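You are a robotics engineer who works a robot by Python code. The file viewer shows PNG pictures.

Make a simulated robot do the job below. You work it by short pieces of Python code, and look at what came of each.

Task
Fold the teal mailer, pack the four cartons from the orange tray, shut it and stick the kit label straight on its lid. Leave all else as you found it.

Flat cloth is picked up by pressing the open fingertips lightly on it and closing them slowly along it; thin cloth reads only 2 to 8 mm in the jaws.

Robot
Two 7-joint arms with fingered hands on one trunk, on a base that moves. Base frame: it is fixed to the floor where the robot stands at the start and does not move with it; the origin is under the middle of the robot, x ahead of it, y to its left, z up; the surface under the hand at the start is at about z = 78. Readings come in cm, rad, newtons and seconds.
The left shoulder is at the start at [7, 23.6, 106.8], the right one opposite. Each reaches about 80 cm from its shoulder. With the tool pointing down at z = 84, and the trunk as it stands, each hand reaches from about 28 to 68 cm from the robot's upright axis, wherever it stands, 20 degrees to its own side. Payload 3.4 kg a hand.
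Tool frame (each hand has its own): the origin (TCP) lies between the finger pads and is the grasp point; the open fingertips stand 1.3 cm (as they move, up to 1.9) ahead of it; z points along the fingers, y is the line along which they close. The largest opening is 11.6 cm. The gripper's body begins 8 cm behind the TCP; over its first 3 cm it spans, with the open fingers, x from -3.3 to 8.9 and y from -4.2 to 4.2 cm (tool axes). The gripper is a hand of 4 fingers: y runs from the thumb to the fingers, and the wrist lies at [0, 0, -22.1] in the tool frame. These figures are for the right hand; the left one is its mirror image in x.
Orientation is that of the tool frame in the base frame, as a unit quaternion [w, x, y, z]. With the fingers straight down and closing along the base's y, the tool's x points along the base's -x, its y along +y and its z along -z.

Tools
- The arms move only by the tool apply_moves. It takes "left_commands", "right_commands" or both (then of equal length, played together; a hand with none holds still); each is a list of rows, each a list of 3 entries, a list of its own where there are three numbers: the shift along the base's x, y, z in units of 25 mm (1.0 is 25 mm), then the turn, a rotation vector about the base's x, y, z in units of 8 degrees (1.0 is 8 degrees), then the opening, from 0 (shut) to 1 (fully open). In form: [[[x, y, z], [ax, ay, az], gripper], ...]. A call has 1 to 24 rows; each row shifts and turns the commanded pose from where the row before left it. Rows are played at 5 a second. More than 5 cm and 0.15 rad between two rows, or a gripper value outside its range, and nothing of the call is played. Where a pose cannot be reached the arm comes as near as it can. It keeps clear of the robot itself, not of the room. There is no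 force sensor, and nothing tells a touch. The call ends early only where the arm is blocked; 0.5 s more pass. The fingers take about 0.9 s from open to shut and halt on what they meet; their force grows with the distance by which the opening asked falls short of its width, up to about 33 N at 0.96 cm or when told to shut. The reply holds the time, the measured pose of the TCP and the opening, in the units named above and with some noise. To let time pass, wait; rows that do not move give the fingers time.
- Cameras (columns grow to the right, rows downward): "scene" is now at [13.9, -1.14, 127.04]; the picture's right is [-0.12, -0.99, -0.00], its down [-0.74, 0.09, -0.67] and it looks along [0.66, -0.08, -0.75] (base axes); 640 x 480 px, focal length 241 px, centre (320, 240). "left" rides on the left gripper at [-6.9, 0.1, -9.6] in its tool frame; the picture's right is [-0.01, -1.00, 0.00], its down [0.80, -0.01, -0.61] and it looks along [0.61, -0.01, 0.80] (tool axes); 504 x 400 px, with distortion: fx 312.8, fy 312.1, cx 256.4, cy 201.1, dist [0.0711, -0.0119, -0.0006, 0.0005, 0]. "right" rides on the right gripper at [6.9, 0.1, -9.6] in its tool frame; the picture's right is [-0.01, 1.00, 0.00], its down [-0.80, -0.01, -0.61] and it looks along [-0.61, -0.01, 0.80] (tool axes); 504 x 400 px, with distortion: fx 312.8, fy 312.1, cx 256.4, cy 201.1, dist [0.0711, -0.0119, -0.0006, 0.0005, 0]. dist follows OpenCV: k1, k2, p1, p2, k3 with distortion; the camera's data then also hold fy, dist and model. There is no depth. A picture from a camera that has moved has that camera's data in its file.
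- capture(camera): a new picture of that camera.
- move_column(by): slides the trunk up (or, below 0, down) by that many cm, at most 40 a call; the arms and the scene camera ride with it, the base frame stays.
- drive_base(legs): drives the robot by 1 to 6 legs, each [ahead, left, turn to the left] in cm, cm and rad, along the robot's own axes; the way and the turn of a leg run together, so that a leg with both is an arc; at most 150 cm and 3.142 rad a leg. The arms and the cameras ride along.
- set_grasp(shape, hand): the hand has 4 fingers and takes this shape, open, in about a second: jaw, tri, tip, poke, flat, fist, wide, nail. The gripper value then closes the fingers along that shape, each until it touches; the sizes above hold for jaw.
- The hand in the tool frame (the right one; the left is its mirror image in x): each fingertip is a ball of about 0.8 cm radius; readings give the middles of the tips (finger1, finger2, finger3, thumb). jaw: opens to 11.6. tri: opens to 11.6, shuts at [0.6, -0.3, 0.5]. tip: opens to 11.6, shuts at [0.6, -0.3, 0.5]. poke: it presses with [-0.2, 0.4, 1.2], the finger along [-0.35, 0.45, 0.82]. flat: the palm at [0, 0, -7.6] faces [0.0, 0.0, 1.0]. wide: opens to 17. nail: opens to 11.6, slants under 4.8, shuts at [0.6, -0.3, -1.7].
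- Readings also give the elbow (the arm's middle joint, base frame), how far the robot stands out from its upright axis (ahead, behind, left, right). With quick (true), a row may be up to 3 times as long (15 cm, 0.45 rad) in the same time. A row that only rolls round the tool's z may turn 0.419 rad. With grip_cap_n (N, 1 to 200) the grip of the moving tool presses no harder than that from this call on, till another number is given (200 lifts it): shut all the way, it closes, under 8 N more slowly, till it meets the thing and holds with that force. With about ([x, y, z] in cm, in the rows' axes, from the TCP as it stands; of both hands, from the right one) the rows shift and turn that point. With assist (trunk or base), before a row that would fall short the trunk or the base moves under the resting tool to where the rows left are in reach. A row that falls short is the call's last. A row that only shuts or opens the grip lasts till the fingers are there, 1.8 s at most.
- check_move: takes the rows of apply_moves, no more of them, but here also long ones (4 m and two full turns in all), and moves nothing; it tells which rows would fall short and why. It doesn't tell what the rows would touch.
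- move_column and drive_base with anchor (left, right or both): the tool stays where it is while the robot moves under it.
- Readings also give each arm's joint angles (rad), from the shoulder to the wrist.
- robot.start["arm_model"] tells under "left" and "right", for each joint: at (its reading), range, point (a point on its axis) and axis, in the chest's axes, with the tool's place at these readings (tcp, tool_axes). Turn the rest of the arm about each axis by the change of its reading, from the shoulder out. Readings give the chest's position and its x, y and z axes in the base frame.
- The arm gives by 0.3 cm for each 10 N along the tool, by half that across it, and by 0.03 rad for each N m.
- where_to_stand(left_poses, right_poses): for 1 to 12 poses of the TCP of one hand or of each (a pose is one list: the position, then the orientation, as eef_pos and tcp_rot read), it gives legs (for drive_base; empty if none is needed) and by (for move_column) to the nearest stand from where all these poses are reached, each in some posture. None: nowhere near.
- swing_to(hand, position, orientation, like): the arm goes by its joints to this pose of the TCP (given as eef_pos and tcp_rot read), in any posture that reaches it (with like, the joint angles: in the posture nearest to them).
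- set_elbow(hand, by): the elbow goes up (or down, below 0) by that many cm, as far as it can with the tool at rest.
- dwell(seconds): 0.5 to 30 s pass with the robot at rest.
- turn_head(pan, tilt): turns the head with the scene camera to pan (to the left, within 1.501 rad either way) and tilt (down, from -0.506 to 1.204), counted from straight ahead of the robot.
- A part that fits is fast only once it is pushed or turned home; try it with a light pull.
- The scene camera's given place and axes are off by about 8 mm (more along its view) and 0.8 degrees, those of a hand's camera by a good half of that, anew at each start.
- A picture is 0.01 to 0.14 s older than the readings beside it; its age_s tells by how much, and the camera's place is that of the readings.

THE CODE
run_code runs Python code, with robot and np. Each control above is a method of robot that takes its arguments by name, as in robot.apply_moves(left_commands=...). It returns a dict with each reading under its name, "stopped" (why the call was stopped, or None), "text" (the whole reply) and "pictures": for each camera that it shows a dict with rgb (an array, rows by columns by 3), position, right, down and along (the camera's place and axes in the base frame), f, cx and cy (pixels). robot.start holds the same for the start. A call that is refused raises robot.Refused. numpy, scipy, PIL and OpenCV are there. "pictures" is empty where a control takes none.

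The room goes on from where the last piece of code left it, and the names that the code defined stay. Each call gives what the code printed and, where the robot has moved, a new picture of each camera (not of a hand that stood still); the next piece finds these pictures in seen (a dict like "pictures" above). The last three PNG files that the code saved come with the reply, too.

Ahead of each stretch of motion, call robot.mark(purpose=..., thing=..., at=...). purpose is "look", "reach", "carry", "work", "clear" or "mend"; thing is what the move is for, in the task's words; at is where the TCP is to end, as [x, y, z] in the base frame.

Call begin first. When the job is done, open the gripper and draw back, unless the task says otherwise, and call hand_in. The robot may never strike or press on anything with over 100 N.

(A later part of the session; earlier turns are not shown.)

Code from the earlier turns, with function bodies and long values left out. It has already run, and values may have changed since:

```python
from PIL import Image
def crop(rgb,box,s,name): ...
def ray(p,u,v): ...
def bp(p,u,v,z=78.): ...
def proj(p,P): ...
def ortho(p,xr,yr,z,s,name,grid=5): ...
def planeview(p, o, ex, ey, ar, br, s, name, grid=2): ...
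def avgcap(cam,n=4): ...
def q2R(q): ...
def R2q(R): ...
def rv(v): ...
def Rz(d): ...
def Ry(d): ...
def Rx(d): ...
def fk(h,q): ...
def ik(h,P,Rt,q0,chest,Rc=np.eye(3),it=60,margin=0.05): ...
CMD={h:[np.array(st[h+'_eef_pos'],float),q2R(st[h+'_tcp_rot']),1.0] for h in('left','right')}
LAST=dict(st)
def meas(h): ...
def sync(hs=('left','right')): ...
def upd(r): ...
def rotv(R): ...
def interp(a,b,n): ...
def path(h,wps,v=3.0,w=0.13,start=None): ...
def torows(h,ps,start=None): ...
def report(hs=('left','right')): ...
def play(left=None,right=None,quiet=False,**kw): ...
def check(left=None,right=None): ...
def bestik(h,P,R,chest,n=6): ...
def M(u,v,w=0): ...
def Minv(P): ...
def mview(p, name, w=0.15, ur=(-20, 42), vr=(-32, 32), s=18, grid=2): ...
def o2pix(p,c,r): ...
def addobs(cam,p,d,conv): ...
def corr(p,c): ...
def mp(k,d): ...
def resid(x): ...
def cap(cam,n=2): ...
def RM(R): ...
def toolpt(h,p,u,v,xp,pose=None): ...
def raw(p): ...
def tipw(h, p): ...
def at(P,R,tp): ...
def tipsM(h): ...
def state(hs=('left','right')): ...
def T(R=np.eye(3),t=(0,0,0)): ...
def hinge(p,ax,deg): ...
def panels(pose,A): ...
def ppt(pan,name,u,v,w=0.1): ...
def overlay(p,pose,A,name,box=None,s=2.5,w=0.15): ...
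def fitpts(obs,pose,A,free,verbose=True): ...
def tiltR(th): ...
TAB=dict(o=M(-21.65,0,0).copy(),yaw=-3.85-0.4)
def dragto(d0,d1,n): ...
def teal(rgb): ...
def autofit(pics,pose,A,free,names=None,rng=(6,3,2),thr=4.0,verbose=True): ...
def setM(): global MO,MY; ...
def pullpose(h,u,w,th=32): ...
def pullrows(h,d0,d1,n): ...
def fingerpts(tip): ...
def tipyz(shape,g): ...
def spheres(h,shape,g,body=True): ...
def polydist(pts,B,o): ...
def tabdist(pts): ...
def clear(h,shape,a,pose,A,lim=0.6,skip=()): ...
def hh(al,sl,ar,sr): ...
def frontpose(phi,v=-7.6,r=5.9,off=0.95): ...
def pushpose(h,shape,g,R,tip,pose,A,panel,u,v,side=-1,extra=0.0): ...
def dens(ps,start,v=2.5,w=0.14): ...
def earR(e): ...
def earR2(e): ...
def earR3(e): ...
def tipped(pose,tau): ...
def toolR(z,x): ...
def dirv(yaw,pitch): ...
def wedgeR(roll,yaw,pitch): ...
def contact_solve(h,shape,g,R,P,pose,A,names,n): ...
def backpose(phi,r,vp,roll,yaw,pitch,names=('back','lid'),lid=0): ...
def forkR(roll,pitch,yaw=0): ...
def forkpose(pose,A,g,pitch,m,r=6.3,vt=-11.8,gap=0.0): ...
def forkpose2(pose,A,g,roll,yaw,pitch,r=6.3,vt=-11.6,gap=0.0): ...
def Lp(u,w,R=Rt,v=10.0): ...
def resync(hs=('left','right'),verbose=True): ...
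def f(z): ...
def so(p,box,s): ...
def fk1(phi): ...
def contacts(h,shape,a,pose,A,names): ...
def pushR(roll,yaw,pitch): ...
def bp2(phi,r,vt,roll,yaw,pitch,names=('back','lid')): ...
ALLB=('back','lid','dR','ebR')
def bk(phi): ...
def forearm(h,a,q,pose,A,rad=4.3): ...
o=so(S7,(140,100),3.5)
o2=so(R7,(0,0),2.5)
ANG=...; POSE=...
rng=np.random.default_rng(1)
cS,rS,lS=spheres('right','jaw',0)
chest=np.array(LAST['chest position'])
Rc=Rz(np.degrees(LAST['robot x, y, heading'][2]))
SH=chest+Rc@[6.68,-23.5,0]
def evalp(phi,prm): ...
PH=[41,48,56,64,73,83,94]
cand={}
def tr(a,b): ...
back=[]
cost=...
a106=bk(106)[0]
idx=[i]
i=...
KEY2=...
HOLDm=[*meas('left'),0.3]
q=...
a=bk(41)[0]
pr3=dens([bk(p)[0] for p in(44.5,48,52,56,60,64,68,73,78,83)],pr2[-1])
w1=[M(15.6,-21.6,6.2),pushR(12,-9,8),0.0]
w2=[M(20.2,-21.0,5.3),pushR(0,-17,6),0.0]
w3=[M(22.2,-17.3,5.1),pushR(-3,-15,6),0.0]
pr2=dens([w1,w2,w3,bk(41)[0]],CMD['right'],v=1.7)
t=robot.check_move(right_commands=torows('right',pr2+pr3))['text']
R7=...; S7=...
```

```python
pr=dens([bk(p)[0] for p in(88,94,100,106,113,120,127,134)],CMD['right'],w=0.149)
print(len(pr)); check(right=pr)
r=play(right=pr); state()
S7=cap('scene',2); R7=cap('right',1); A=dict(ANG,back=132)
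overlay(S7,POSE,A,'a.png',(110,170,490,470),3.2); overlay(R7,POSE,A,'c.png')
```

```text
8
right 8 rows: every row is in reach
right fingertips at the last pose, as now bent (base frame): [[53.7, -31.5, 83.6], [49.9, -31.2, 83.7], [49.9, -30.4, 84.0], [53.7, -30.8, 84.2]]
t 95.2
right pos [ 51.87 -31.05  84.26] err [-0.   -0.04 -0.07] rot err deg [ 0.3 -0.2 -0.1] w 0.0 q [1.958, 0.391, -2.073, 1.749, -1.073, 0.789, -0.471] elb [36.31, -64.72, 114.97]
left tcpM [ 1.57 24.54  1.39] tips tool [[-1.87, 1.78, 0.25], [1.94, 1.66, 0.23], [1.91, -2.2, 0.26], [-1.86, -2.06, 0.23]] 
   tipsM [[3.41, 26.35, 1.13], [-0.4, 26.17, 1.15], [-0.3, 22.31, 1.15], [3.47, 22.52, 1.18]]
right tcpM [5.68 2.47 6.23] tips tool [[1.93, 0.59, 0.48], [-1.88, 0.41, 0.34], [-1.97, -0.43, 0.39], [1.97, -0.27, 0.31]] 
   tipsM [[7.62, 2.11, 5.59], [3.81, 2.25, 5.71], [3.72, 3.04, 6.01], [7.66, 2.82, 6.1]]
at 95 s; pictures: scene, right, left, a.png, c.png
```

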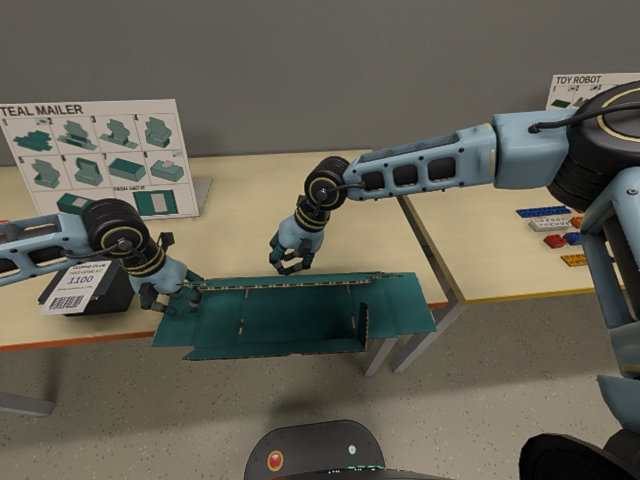

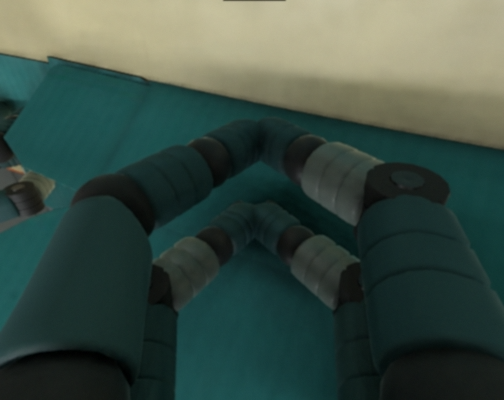

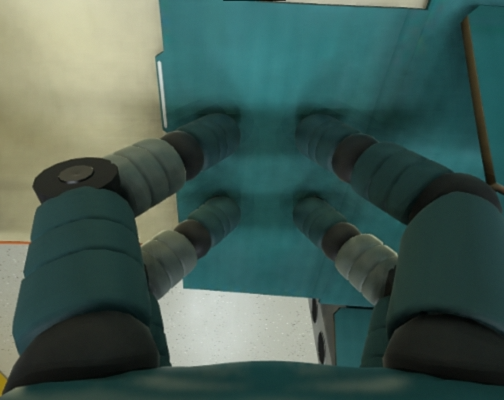

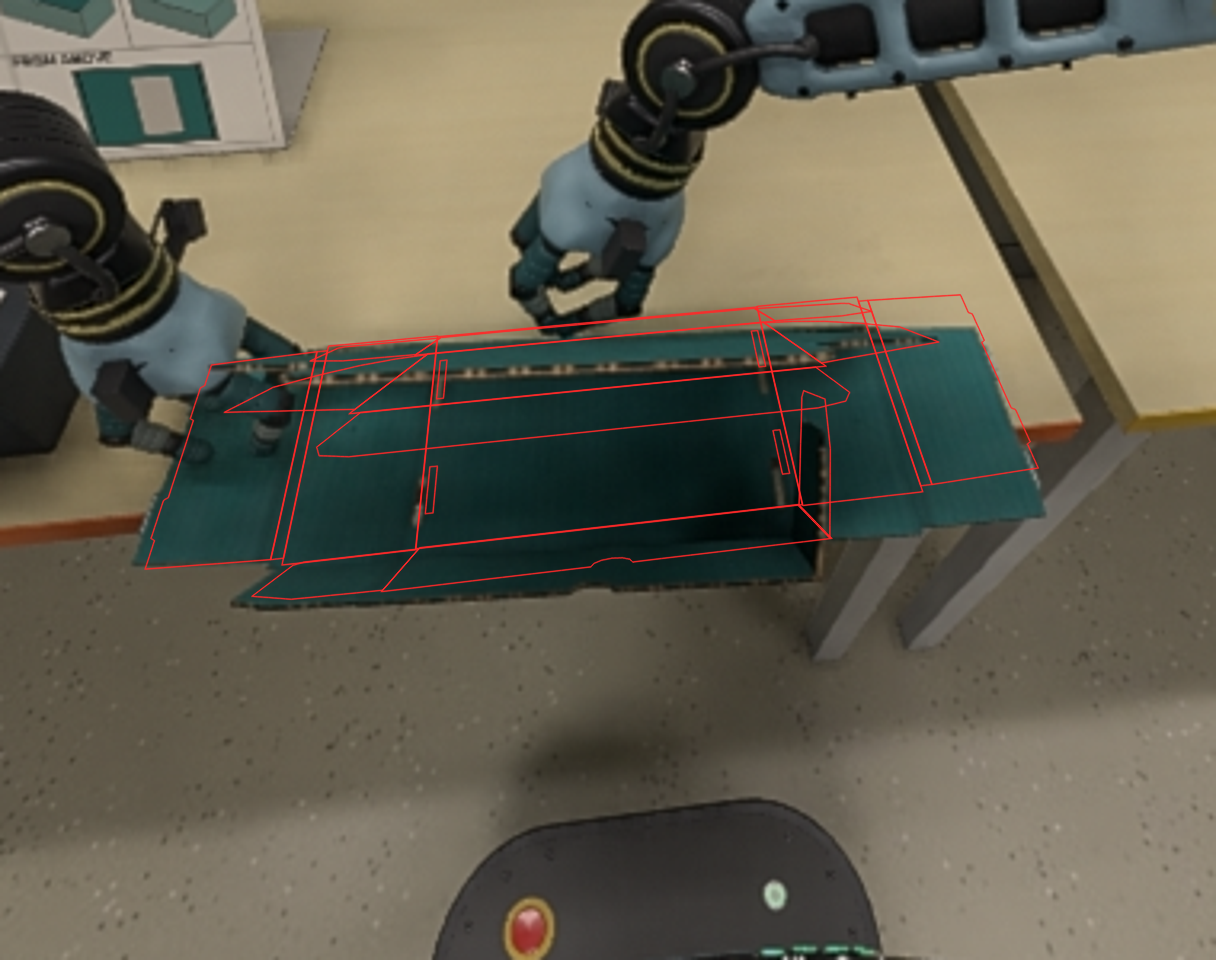

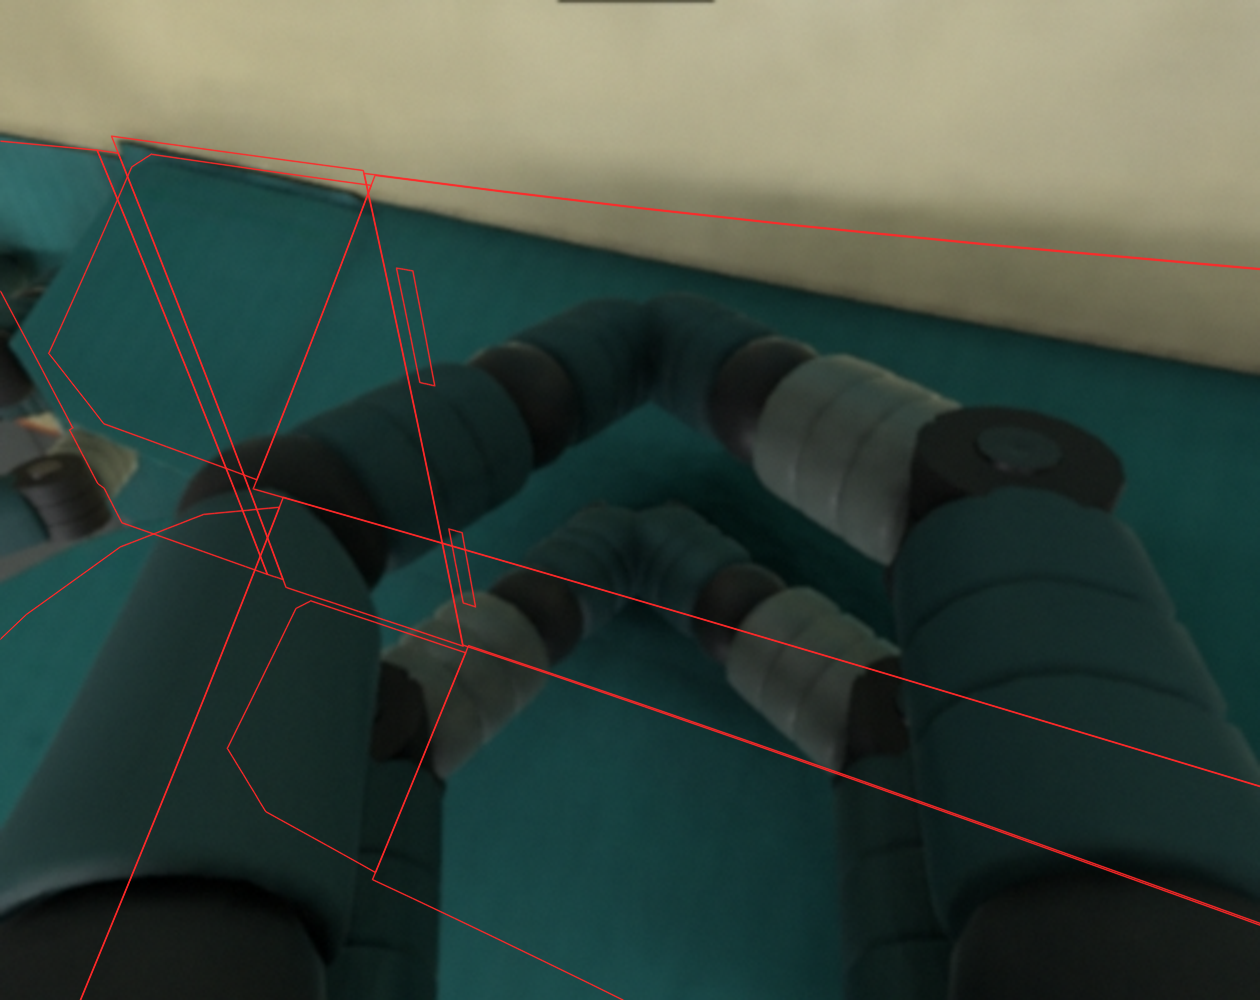

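```python
o=so(S7,(110,170),3.2); o2=so(R7,(0,0),2.5); L7=cap('left',1); o3=so(L7,(0,0),1)
POSE,A=fitpts([o('iL',-7.09,28.01,134,563),o('iR',-7.09,-28.01,1044,516),o('iR',7.09,-28.01,975,329),o('front',-15.38,-11.82,820,582),o('efL',-13.58,19.04,232,605),o2('oL',7.78,19.93,120,142),o2('base',7.72,12.0,365,201),o('tuck',37.4,0,565,370),o3('iL',-7.09,28.01,182.5,288),o3('oL',7.78,19.93,428,9),o2('ebL',13.58,19.04,8,340)],POSE,dict(ANG,back=125),['x','y','yaw','back','lid','front']); setM(); ANG['front']=A['front']
print([Minv(TAB['o']+Rz(TAB['yaw'])@[0,v,0]).round(2) for v in(-28,0,28)]); state()
HOLDm=[*meas('left'),0.22]
for phi in(130,140,150,156):
    a,A2=bk(phi); pan=panels(POSE,A2)
    ear=np.array([ppt(pan,'efR',u,v) for u,v in[(-13.58,-19.04),(-14.88,-16.5)]])
    B=pan['lid'][0]
    print(phi,Minv(a[0]).round(1),contacts('right','jaw',a,POSE,A2,ALLB),clear('left','jaw',HOLDm,POSE,A2,lim=1.0,skip=['iL','sL']),'ear below lid by',((ear-B[:3,3])@B[:3,:3])[:,2].round(1))
```

```text
{'x': (44.68, 0.08), 'y': (-32.73, 0.04), 'yaw': (-6.48, 0.17), 'back': (122.09, 0.83), 'lid': (4.72, 1.1), 'front': (55.14, 1.14)} res [ -0.3   1.1   0.3  -0.4  -0.3  -0.6   0.1  -0.   -0.5   0.   -0.1   2.1   4.5   2.1  -2.8   0.    1.7  -1.7  -0.6 -15.6  -0.4   0.7]
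[array([ -1.44, -28.56,   0.  ]), array([-2.53, -0.58,  0.  ]), array([-3.63, 27.4 ,  0.  ])]
left tcpM [ 1.58 24.28  1.39] tips tool [[-1.87, 1.78, 0.25], [1.94, 1.66, 0.23], [1.91, -2.2, 0.26], [-1.86, -2.06, 0.23]] 
   tipsM [[3.31, 26.19, 1.13], [-0.48, 25.79, 1.15], [-0.16, 21.94, 1.15], [3.59, 22.36, 1.18]]
right tcpM [6.95 2.48 6.23] tips tool [[1.93, 0.59, 0.48], [-1.88, 0.41, 0.34], [-1.97, -0.43, 0.39], [1.97, -0.27, 0.31]] 
   tipsM [[8.91, 2.23, 5.59], [5.1, 2.16, 5.71], [4.96, 2.94, 6.01], [8.91, 2.94, 6.1]]
130 [6.1 2.5 6.5] [('back', 'f-+_0', [14.3, 2.0])] {'ebL': (0.0, 'f--_5'), 'table': (0.05, 'f++_0')} ear below lid by [4.2 6.6]
140 [5.1 2.5 5.9] [('back', 'f-+_0', [14.3, 2.0])] {'ebL': (0.46, 'f--_4'), 'table': (0.05, 'f++_0')} ear below lid by [1.5 3.6]
150 [4.3 2.5 5.1] [('back', 'f-+_0', [14.3, 2.0])] {'table': (0.05, 'f++_0')} ear below lid by [-1.2  0.5]
156 [3.9 2.5 4.5] [('back', 'f-+_0', [14.3, 2.0])] {'table': (0.05, 'f++_0')} ear below lid by [-2.8 -1.4]
at 95 s; pictures: none, as the robot has not moved
```

```python
def bk3(phi,r):
    K=np.array(KEY2); p=[np.interp(max(phi,134),K[:,0],K[:,j]) for j in range(1,6)]; p[0]=r; return bp2(phi,*p,names=ALLB)
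pl=path('left',[(CMD['left'][0]+[0,0,-0.25],None,None,0.3)])
pr=[CMD['right']]+dens([bk3(p,r_)[0] for p,r_ in[(129,6.0),(135,5.85),(141,5.7),(147,5.55)]],CMD['right'],w=0.149)
r=play(left=pl,right=pr); state()
S7=cap('scene',2); R7=cap('right',1); L7=cap('left',1); A=dict(ANG,back=145,lid=3)
overlay(S7,POSE,A,'a.png',(110,170,490,480),3.2); overlay(R7,POSE,A,'c.png'); overlay(L7,POSE,A,'b.png')
```

```text
t 96.8
left pos [48.96 -8.84 79.63] err [-0.07 -0.38  1.07] rot err deg [-0.1 -0.6 -0.2] w 3.71 q [1.864, 1.115, -2.065, 2.087, -1.576, 1.306, -0.606] elb [30.66, 14.42, 109.6]
right pos [ 50.46 -30.9   83.23] err [ 0.11 -0.06  0.42] rot err deg [ 0.8  0.1 -0.1] w 0.0 q [2.054, 0.323, -2.178, 1.847, -1.18, 0.677, -0.234] elb [36.31, -63.1, 117.38]
left tcpM [ 1.55 24.22  1.6 ] tips tool [[-1.96, 2.59, 0.53], [1.9, 2.45, 0.53], [1.97, -2.32, 0.48], [-1.9, -2.84, 0.58]] 
   tipsM [[3.32, 26.94, 1.09], [-0.52, 26.52, 1.05], [-0.24, 21.76, 1.1], [3.66, 21.52, 1.04]]
right tcpM [5.53 2.47 5.2 ] tips tool [[1.93, 0.59, 0.48], [-1.87, 0.32, 0.3], [-1.87, -0.63, 0.42], [1.97, -0.27, 0.31]] 
   tipsM [[7.5, 2.03, 4.68], [3.69, 2.34, 4.67], [3.71, 3.26, 4.9], [7.52, 2.77, 5.16]]
at 98 s; pictures: scene, right, left, a.png, c.png, b.png
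```

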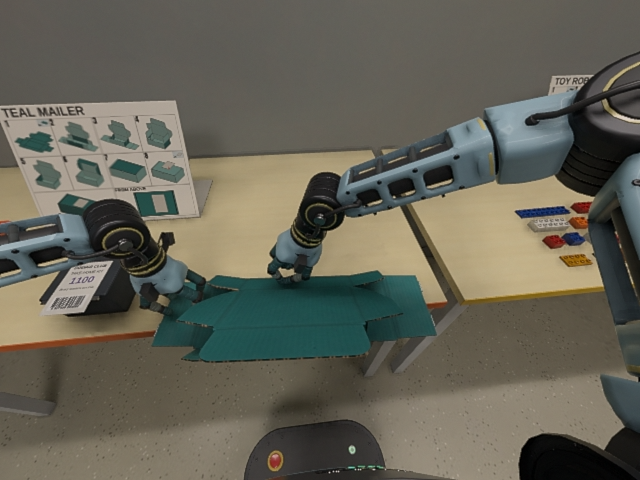

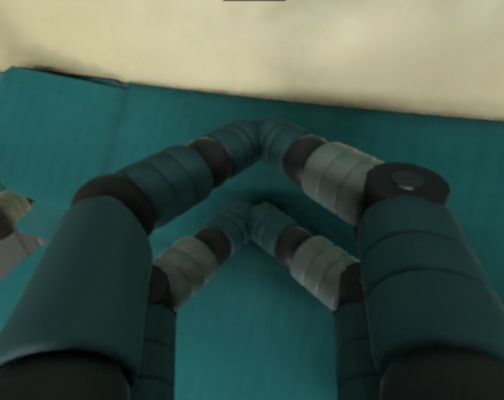

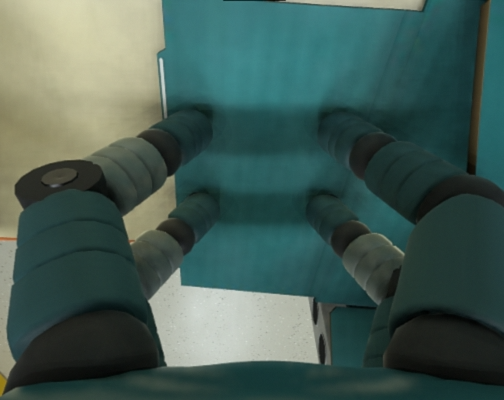

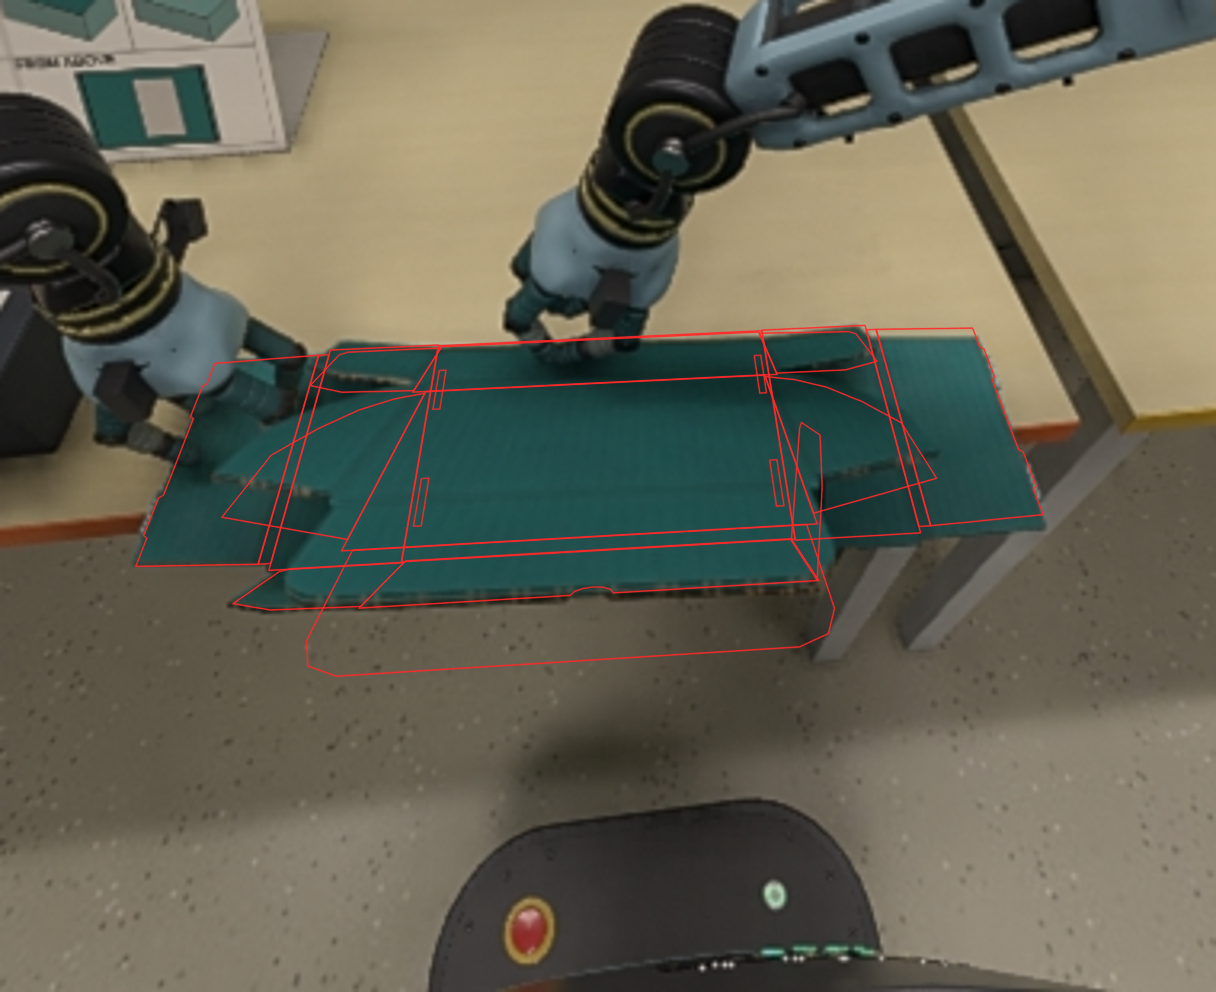

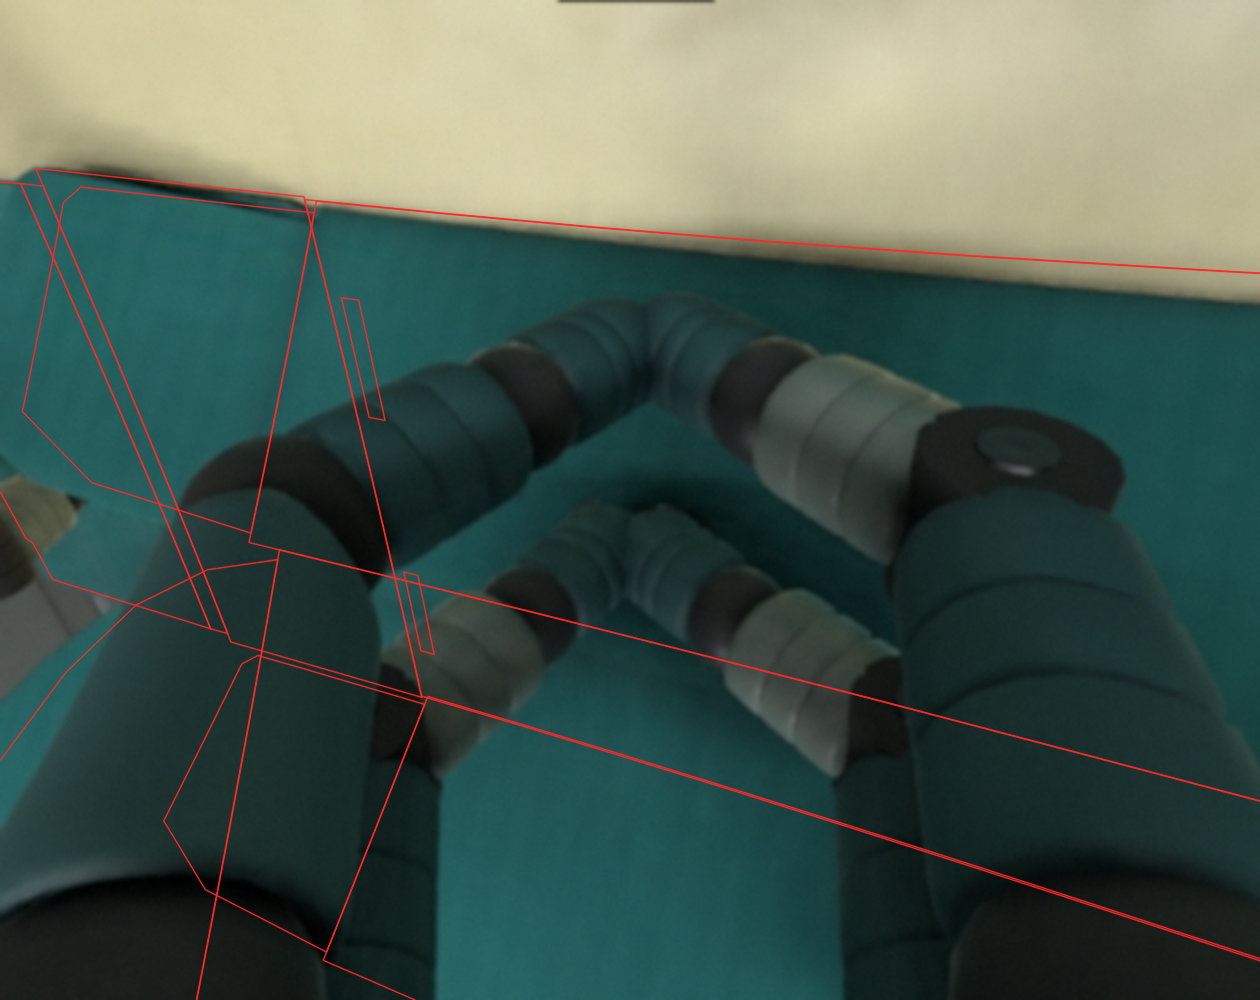

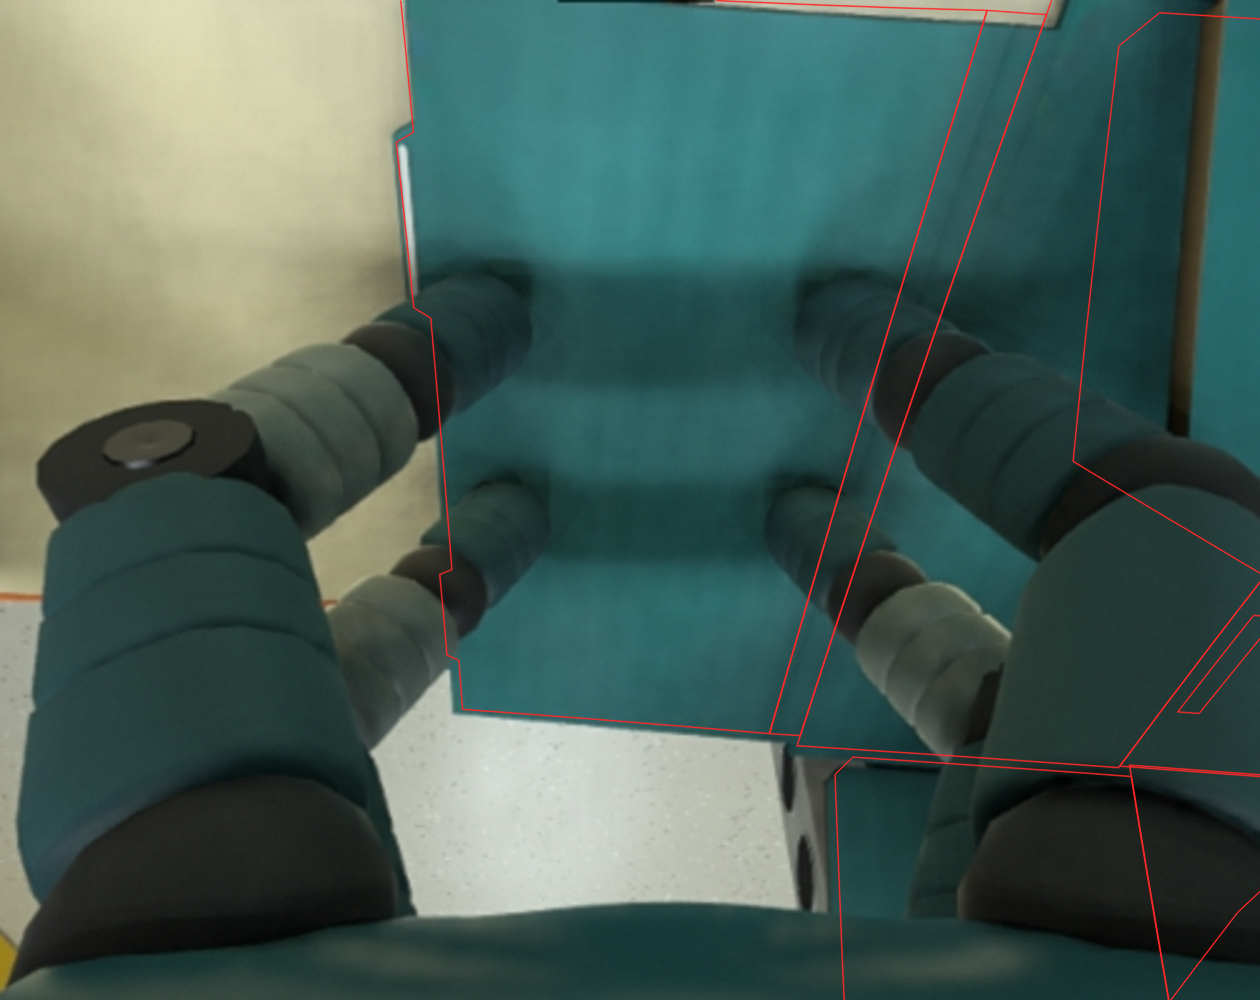

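```python
import inspect
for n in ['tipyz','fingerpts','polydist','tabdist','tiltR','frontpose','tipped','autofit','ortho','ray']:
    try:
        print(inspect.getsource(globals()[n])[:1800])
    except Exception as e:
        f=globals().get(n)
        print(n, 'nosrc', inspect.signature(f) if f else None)
print(KEY2, ALLB)
print(LAST['text'])
ps=cap('scene',4); pl=cap('left',3); pr=cap('right',3)
crop(ps,(160,160,480,400),3,'s.png') if False else None
Image.fromarray(ps['rgb']).resize((1280,960),Image.LANCZOS).save('s.png')
Image.fromarray(pl['rgb']).resize((1008,800),Image.LANCZOS).save('l.png')
Image.fromarray(pr['rgb']).resize((1008,800),Image.LANCZOS).save('r.png')
```

```text
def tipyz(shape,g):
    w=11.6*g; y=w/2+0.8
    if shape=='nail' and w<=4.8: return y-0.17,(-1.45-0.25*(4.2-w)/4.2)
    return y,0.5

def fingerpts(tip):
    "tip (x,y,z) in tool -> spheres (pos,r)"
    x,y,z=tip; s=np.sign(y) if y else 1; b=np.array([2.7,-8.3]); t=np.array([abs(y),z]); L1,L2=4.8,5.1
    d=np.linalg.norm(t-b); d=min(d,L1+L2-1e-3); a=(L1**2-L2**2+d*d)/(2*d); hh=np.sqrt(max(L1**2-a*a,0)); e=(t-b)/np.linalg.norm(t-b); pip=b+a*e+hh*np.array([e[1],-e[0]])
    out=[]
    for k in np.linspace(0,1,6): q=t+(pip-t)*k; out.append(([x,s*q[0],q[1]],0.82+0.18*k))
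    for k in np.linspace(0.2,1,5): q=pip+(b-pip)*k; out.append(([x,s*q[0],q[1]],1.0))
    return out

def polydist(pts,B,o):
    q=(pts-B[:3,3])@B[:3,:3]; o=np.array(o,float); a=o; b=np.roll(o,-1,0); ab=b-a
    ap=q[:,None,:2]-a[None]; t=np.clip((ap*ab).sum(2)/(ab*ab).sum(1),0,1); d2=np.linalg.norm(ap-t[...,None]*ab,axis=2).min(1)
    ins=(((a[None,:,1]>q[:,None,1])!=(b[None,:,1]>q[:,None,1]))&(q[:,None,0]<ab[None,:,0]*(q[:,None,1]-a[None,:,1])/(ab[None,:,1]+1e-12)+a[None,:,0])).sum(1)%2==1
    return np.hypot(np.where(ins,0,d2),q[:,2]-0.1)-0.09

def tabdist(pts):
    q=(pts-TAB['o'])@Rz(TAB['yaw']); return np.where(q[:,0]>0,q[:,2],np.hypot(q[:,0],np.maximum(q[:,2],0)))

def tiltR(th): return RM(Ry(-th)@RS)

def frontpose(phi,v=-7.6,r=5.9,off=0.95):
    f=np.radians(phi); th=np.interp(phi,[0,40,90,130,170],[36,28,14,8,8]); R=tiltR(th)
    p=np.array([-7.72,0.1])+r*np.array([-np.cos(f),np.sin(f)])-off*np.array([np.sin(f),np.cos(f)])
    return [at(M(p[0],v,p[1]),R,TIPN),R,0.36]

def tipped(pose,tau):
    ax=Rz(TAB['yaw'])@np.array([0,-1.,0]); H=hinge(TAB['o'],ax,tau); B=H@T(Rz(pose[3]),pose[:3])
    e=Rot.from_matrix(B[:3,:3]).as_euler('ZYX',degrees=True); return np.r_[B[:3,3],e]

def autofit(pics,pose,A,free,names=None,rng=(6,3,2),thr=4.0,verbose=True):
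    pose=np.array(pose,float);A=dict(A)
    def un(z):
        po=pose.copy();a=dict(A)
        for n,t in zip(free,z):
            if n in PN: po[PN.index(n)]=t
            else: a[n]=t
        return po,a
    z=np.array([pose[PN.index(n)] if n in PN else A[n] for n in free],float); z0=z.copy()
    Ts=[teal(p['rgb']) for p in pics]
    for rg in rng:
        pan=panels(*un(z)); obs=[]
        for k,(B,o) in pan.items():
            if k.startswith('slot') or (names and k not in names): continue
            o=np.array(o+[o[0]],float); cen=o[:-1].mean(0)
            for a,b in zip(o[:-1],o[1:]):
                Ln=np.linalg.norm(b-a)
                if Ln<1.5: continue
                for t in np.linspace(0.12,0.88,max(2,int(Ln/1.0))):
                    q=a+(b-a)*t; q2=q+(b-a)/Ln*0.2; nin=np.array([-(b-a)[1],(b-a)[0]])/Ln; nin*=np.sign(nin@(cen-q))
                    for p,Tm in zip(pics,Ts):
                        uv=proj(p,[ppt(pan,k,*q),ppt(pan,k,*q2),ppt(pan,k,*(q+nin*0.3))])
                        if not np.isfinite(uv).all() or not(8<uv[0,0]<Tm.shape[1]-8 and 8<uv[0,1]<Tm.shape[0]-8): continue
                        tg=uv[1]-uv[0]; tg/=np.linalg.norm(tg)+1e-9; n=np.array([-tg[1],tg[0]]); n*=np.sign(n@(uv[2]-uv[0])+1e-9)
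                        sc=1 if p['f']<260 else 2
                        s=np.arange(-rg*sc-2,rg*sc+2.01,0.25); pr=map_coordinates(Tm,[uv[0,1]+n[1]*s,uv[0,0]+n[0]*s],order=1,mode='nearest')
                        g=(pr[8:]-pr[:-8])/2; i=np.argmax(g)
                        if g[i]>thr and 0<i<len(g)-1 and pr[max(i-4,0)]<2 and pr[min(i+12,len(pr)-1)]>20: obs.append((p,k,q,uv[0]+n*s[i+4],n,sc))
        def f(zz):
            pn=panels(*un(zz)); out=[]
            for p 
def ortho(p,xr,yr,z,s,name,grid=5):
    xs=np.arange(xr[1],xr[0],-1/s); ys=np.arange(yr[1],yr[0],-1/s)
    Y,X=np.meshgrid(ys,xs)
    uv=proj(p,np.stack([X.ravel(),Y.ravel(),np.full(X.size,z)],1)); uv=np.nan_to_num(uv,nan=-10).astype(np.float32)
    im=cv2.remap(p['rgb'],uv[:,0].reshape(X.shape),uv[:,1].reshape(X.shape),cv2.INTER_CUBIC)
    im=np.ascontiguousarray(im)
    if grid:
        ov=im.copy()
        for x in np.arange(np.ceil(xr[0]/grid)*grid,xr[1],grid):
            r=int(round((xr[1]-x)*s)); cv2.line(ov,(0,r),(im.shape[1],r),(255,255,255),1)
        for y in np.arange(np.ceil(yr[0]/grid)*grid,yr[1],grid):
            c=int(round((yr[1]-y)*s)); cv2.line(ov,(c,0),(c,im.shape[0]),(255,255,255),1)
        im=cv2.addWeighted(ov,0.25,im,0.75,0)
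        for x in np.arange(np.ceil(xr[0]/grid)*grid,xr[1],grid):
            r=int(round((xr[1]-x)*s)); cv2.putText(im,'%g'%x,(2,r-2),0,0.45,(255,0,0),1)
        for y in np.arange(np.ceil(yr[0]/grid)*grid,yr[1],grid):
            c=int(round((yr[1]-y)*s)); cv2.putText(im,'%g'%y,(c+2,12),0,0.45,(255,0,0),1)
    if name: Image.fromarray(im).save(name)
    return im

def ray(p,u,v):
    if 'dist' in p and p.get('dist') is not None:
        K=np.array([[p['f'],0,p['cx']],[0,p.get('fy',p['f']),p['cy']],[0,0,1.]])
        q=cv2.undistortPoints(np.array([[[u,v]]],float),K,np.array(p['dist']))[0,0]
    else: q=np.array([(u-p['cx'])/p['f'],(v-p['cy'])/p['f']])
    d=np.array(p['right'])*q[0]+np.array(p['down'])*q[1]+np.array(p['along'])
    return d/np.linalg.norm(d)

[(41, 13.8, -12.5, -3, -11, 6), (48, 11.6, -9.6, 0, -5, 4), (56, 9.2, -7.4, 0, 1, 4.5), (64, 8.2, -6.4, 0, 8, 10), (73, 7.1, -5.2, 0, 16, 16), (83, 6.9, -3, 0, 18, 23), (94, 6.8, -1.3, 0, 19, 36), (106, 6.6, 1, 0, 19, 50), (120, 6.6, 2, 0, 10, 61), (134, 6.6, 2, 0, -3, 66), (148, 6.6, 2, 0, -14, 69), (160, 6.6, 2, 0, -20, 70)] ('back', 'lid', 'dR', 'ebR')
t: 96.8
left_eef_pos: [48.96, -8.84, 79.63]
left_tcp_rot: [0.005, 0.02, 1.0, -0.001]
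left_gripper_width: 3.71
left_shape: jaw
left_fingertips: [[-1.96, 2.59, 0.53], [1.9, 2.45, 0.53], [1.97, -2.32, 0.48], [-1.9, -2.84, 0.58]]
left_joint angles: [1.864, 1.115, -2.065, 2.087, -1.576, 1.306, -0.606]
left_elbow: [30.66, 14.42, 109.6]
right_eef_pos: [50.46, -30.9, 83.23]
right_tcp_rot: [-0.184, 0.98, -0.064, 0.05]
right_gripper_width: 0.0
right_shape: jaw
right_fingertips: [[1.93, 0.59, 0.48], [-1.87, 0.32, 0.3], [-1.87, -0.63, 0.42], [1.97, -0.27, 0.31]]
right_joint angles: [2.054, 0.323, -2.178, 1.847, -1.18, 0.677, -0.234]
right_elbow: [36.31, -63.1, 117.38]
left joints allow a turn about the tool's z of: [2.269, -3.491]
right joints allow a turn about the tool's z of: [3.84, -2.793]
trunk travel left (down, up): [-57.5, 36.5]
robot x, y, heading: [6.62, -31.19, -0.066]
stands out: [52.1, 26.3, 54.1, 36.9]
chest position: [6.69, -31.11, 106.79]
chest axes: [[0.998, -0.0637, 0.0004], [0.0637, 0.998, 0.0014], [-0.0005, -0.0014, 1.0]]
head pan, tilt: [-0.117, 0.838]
at 98 s; pictures: s.png, l.png, r.png
```

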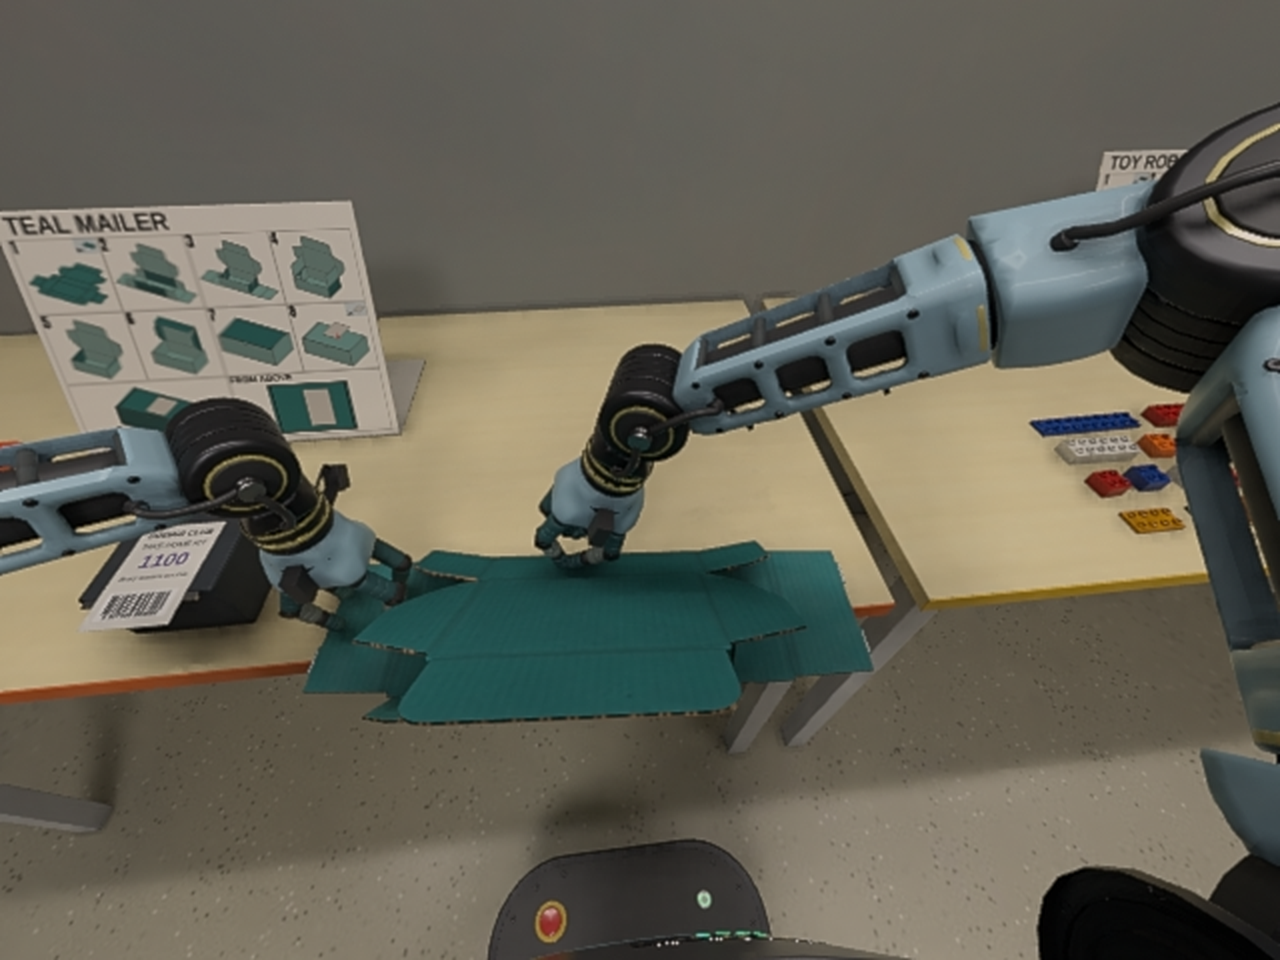

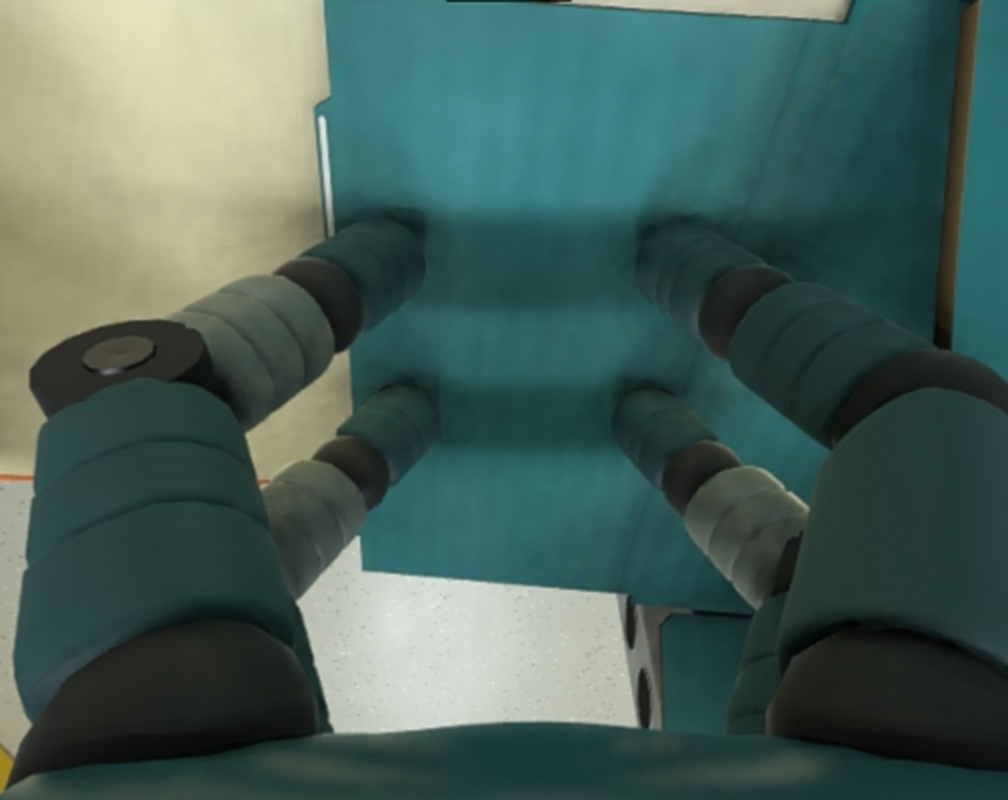

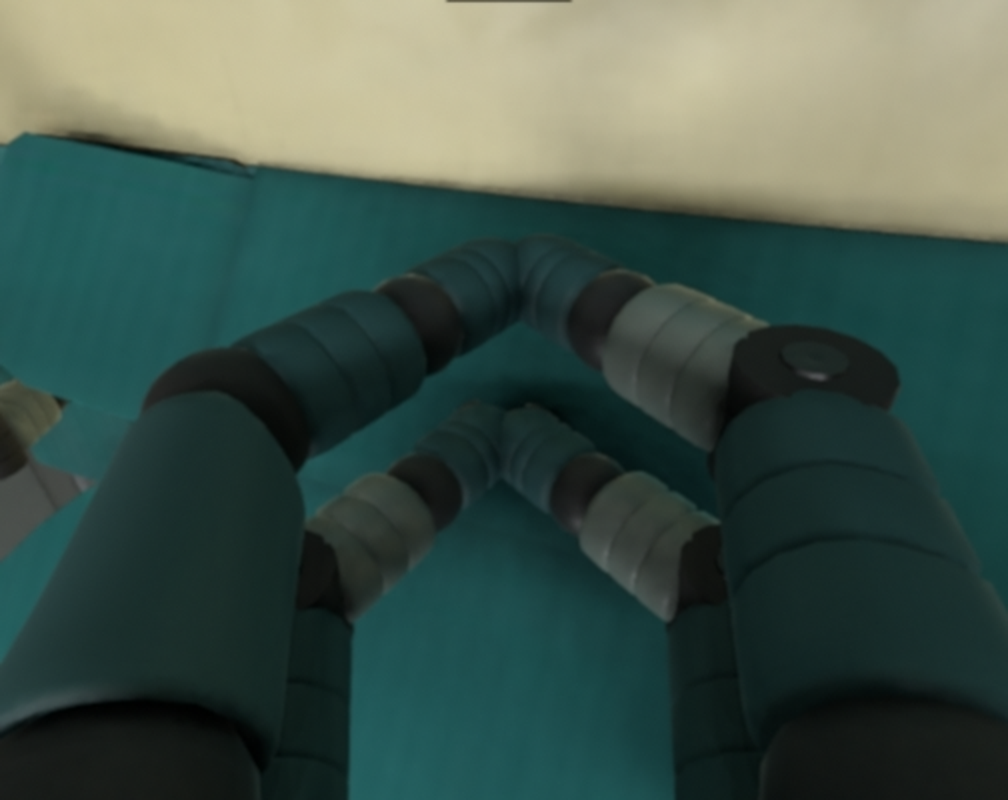

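```python
A=dict(ANG,back=139)
po,_=autofit([ps,pl],POSE,A,['x','y','yaw'],names=('iL','iR','oR','sR'))
print(po)
po2,A2=autofit([ps,pl,pr],po,A,['back','lid','tuck','ebL','ebR','dL','dR'],names=('back','lid','tuck','ebL','ebR','dL','dR'))
overlay(ps,po,A2,'s.png',(120,230,470,400),4)
overlay(pl,po,A2,'l.png',None,2)
overlay(pr,po,A2,'r.png',None,2);
```

```text
55 pts {'x': (44.4, 0.07), 'y': (-32.6, 0.04), 'yaw': (-7.53, 0.18)} med 0.25
[ 44.402 -32.598  78.03   -7.529   0.      0.   ]
83 pts {'back': (139.02, 1.4), 'lid': (3.39, 2.18), 'tuck': (0.51, 2.67), 'ebL': (-7.66, 1.18), 'ebR': (-7.84, 1.29), 'dL': (0.83, 2.81), 'dR': (0.0, 50.0)} med 0.31
at 98 s; pictures: s.png, l.png, r.png
```

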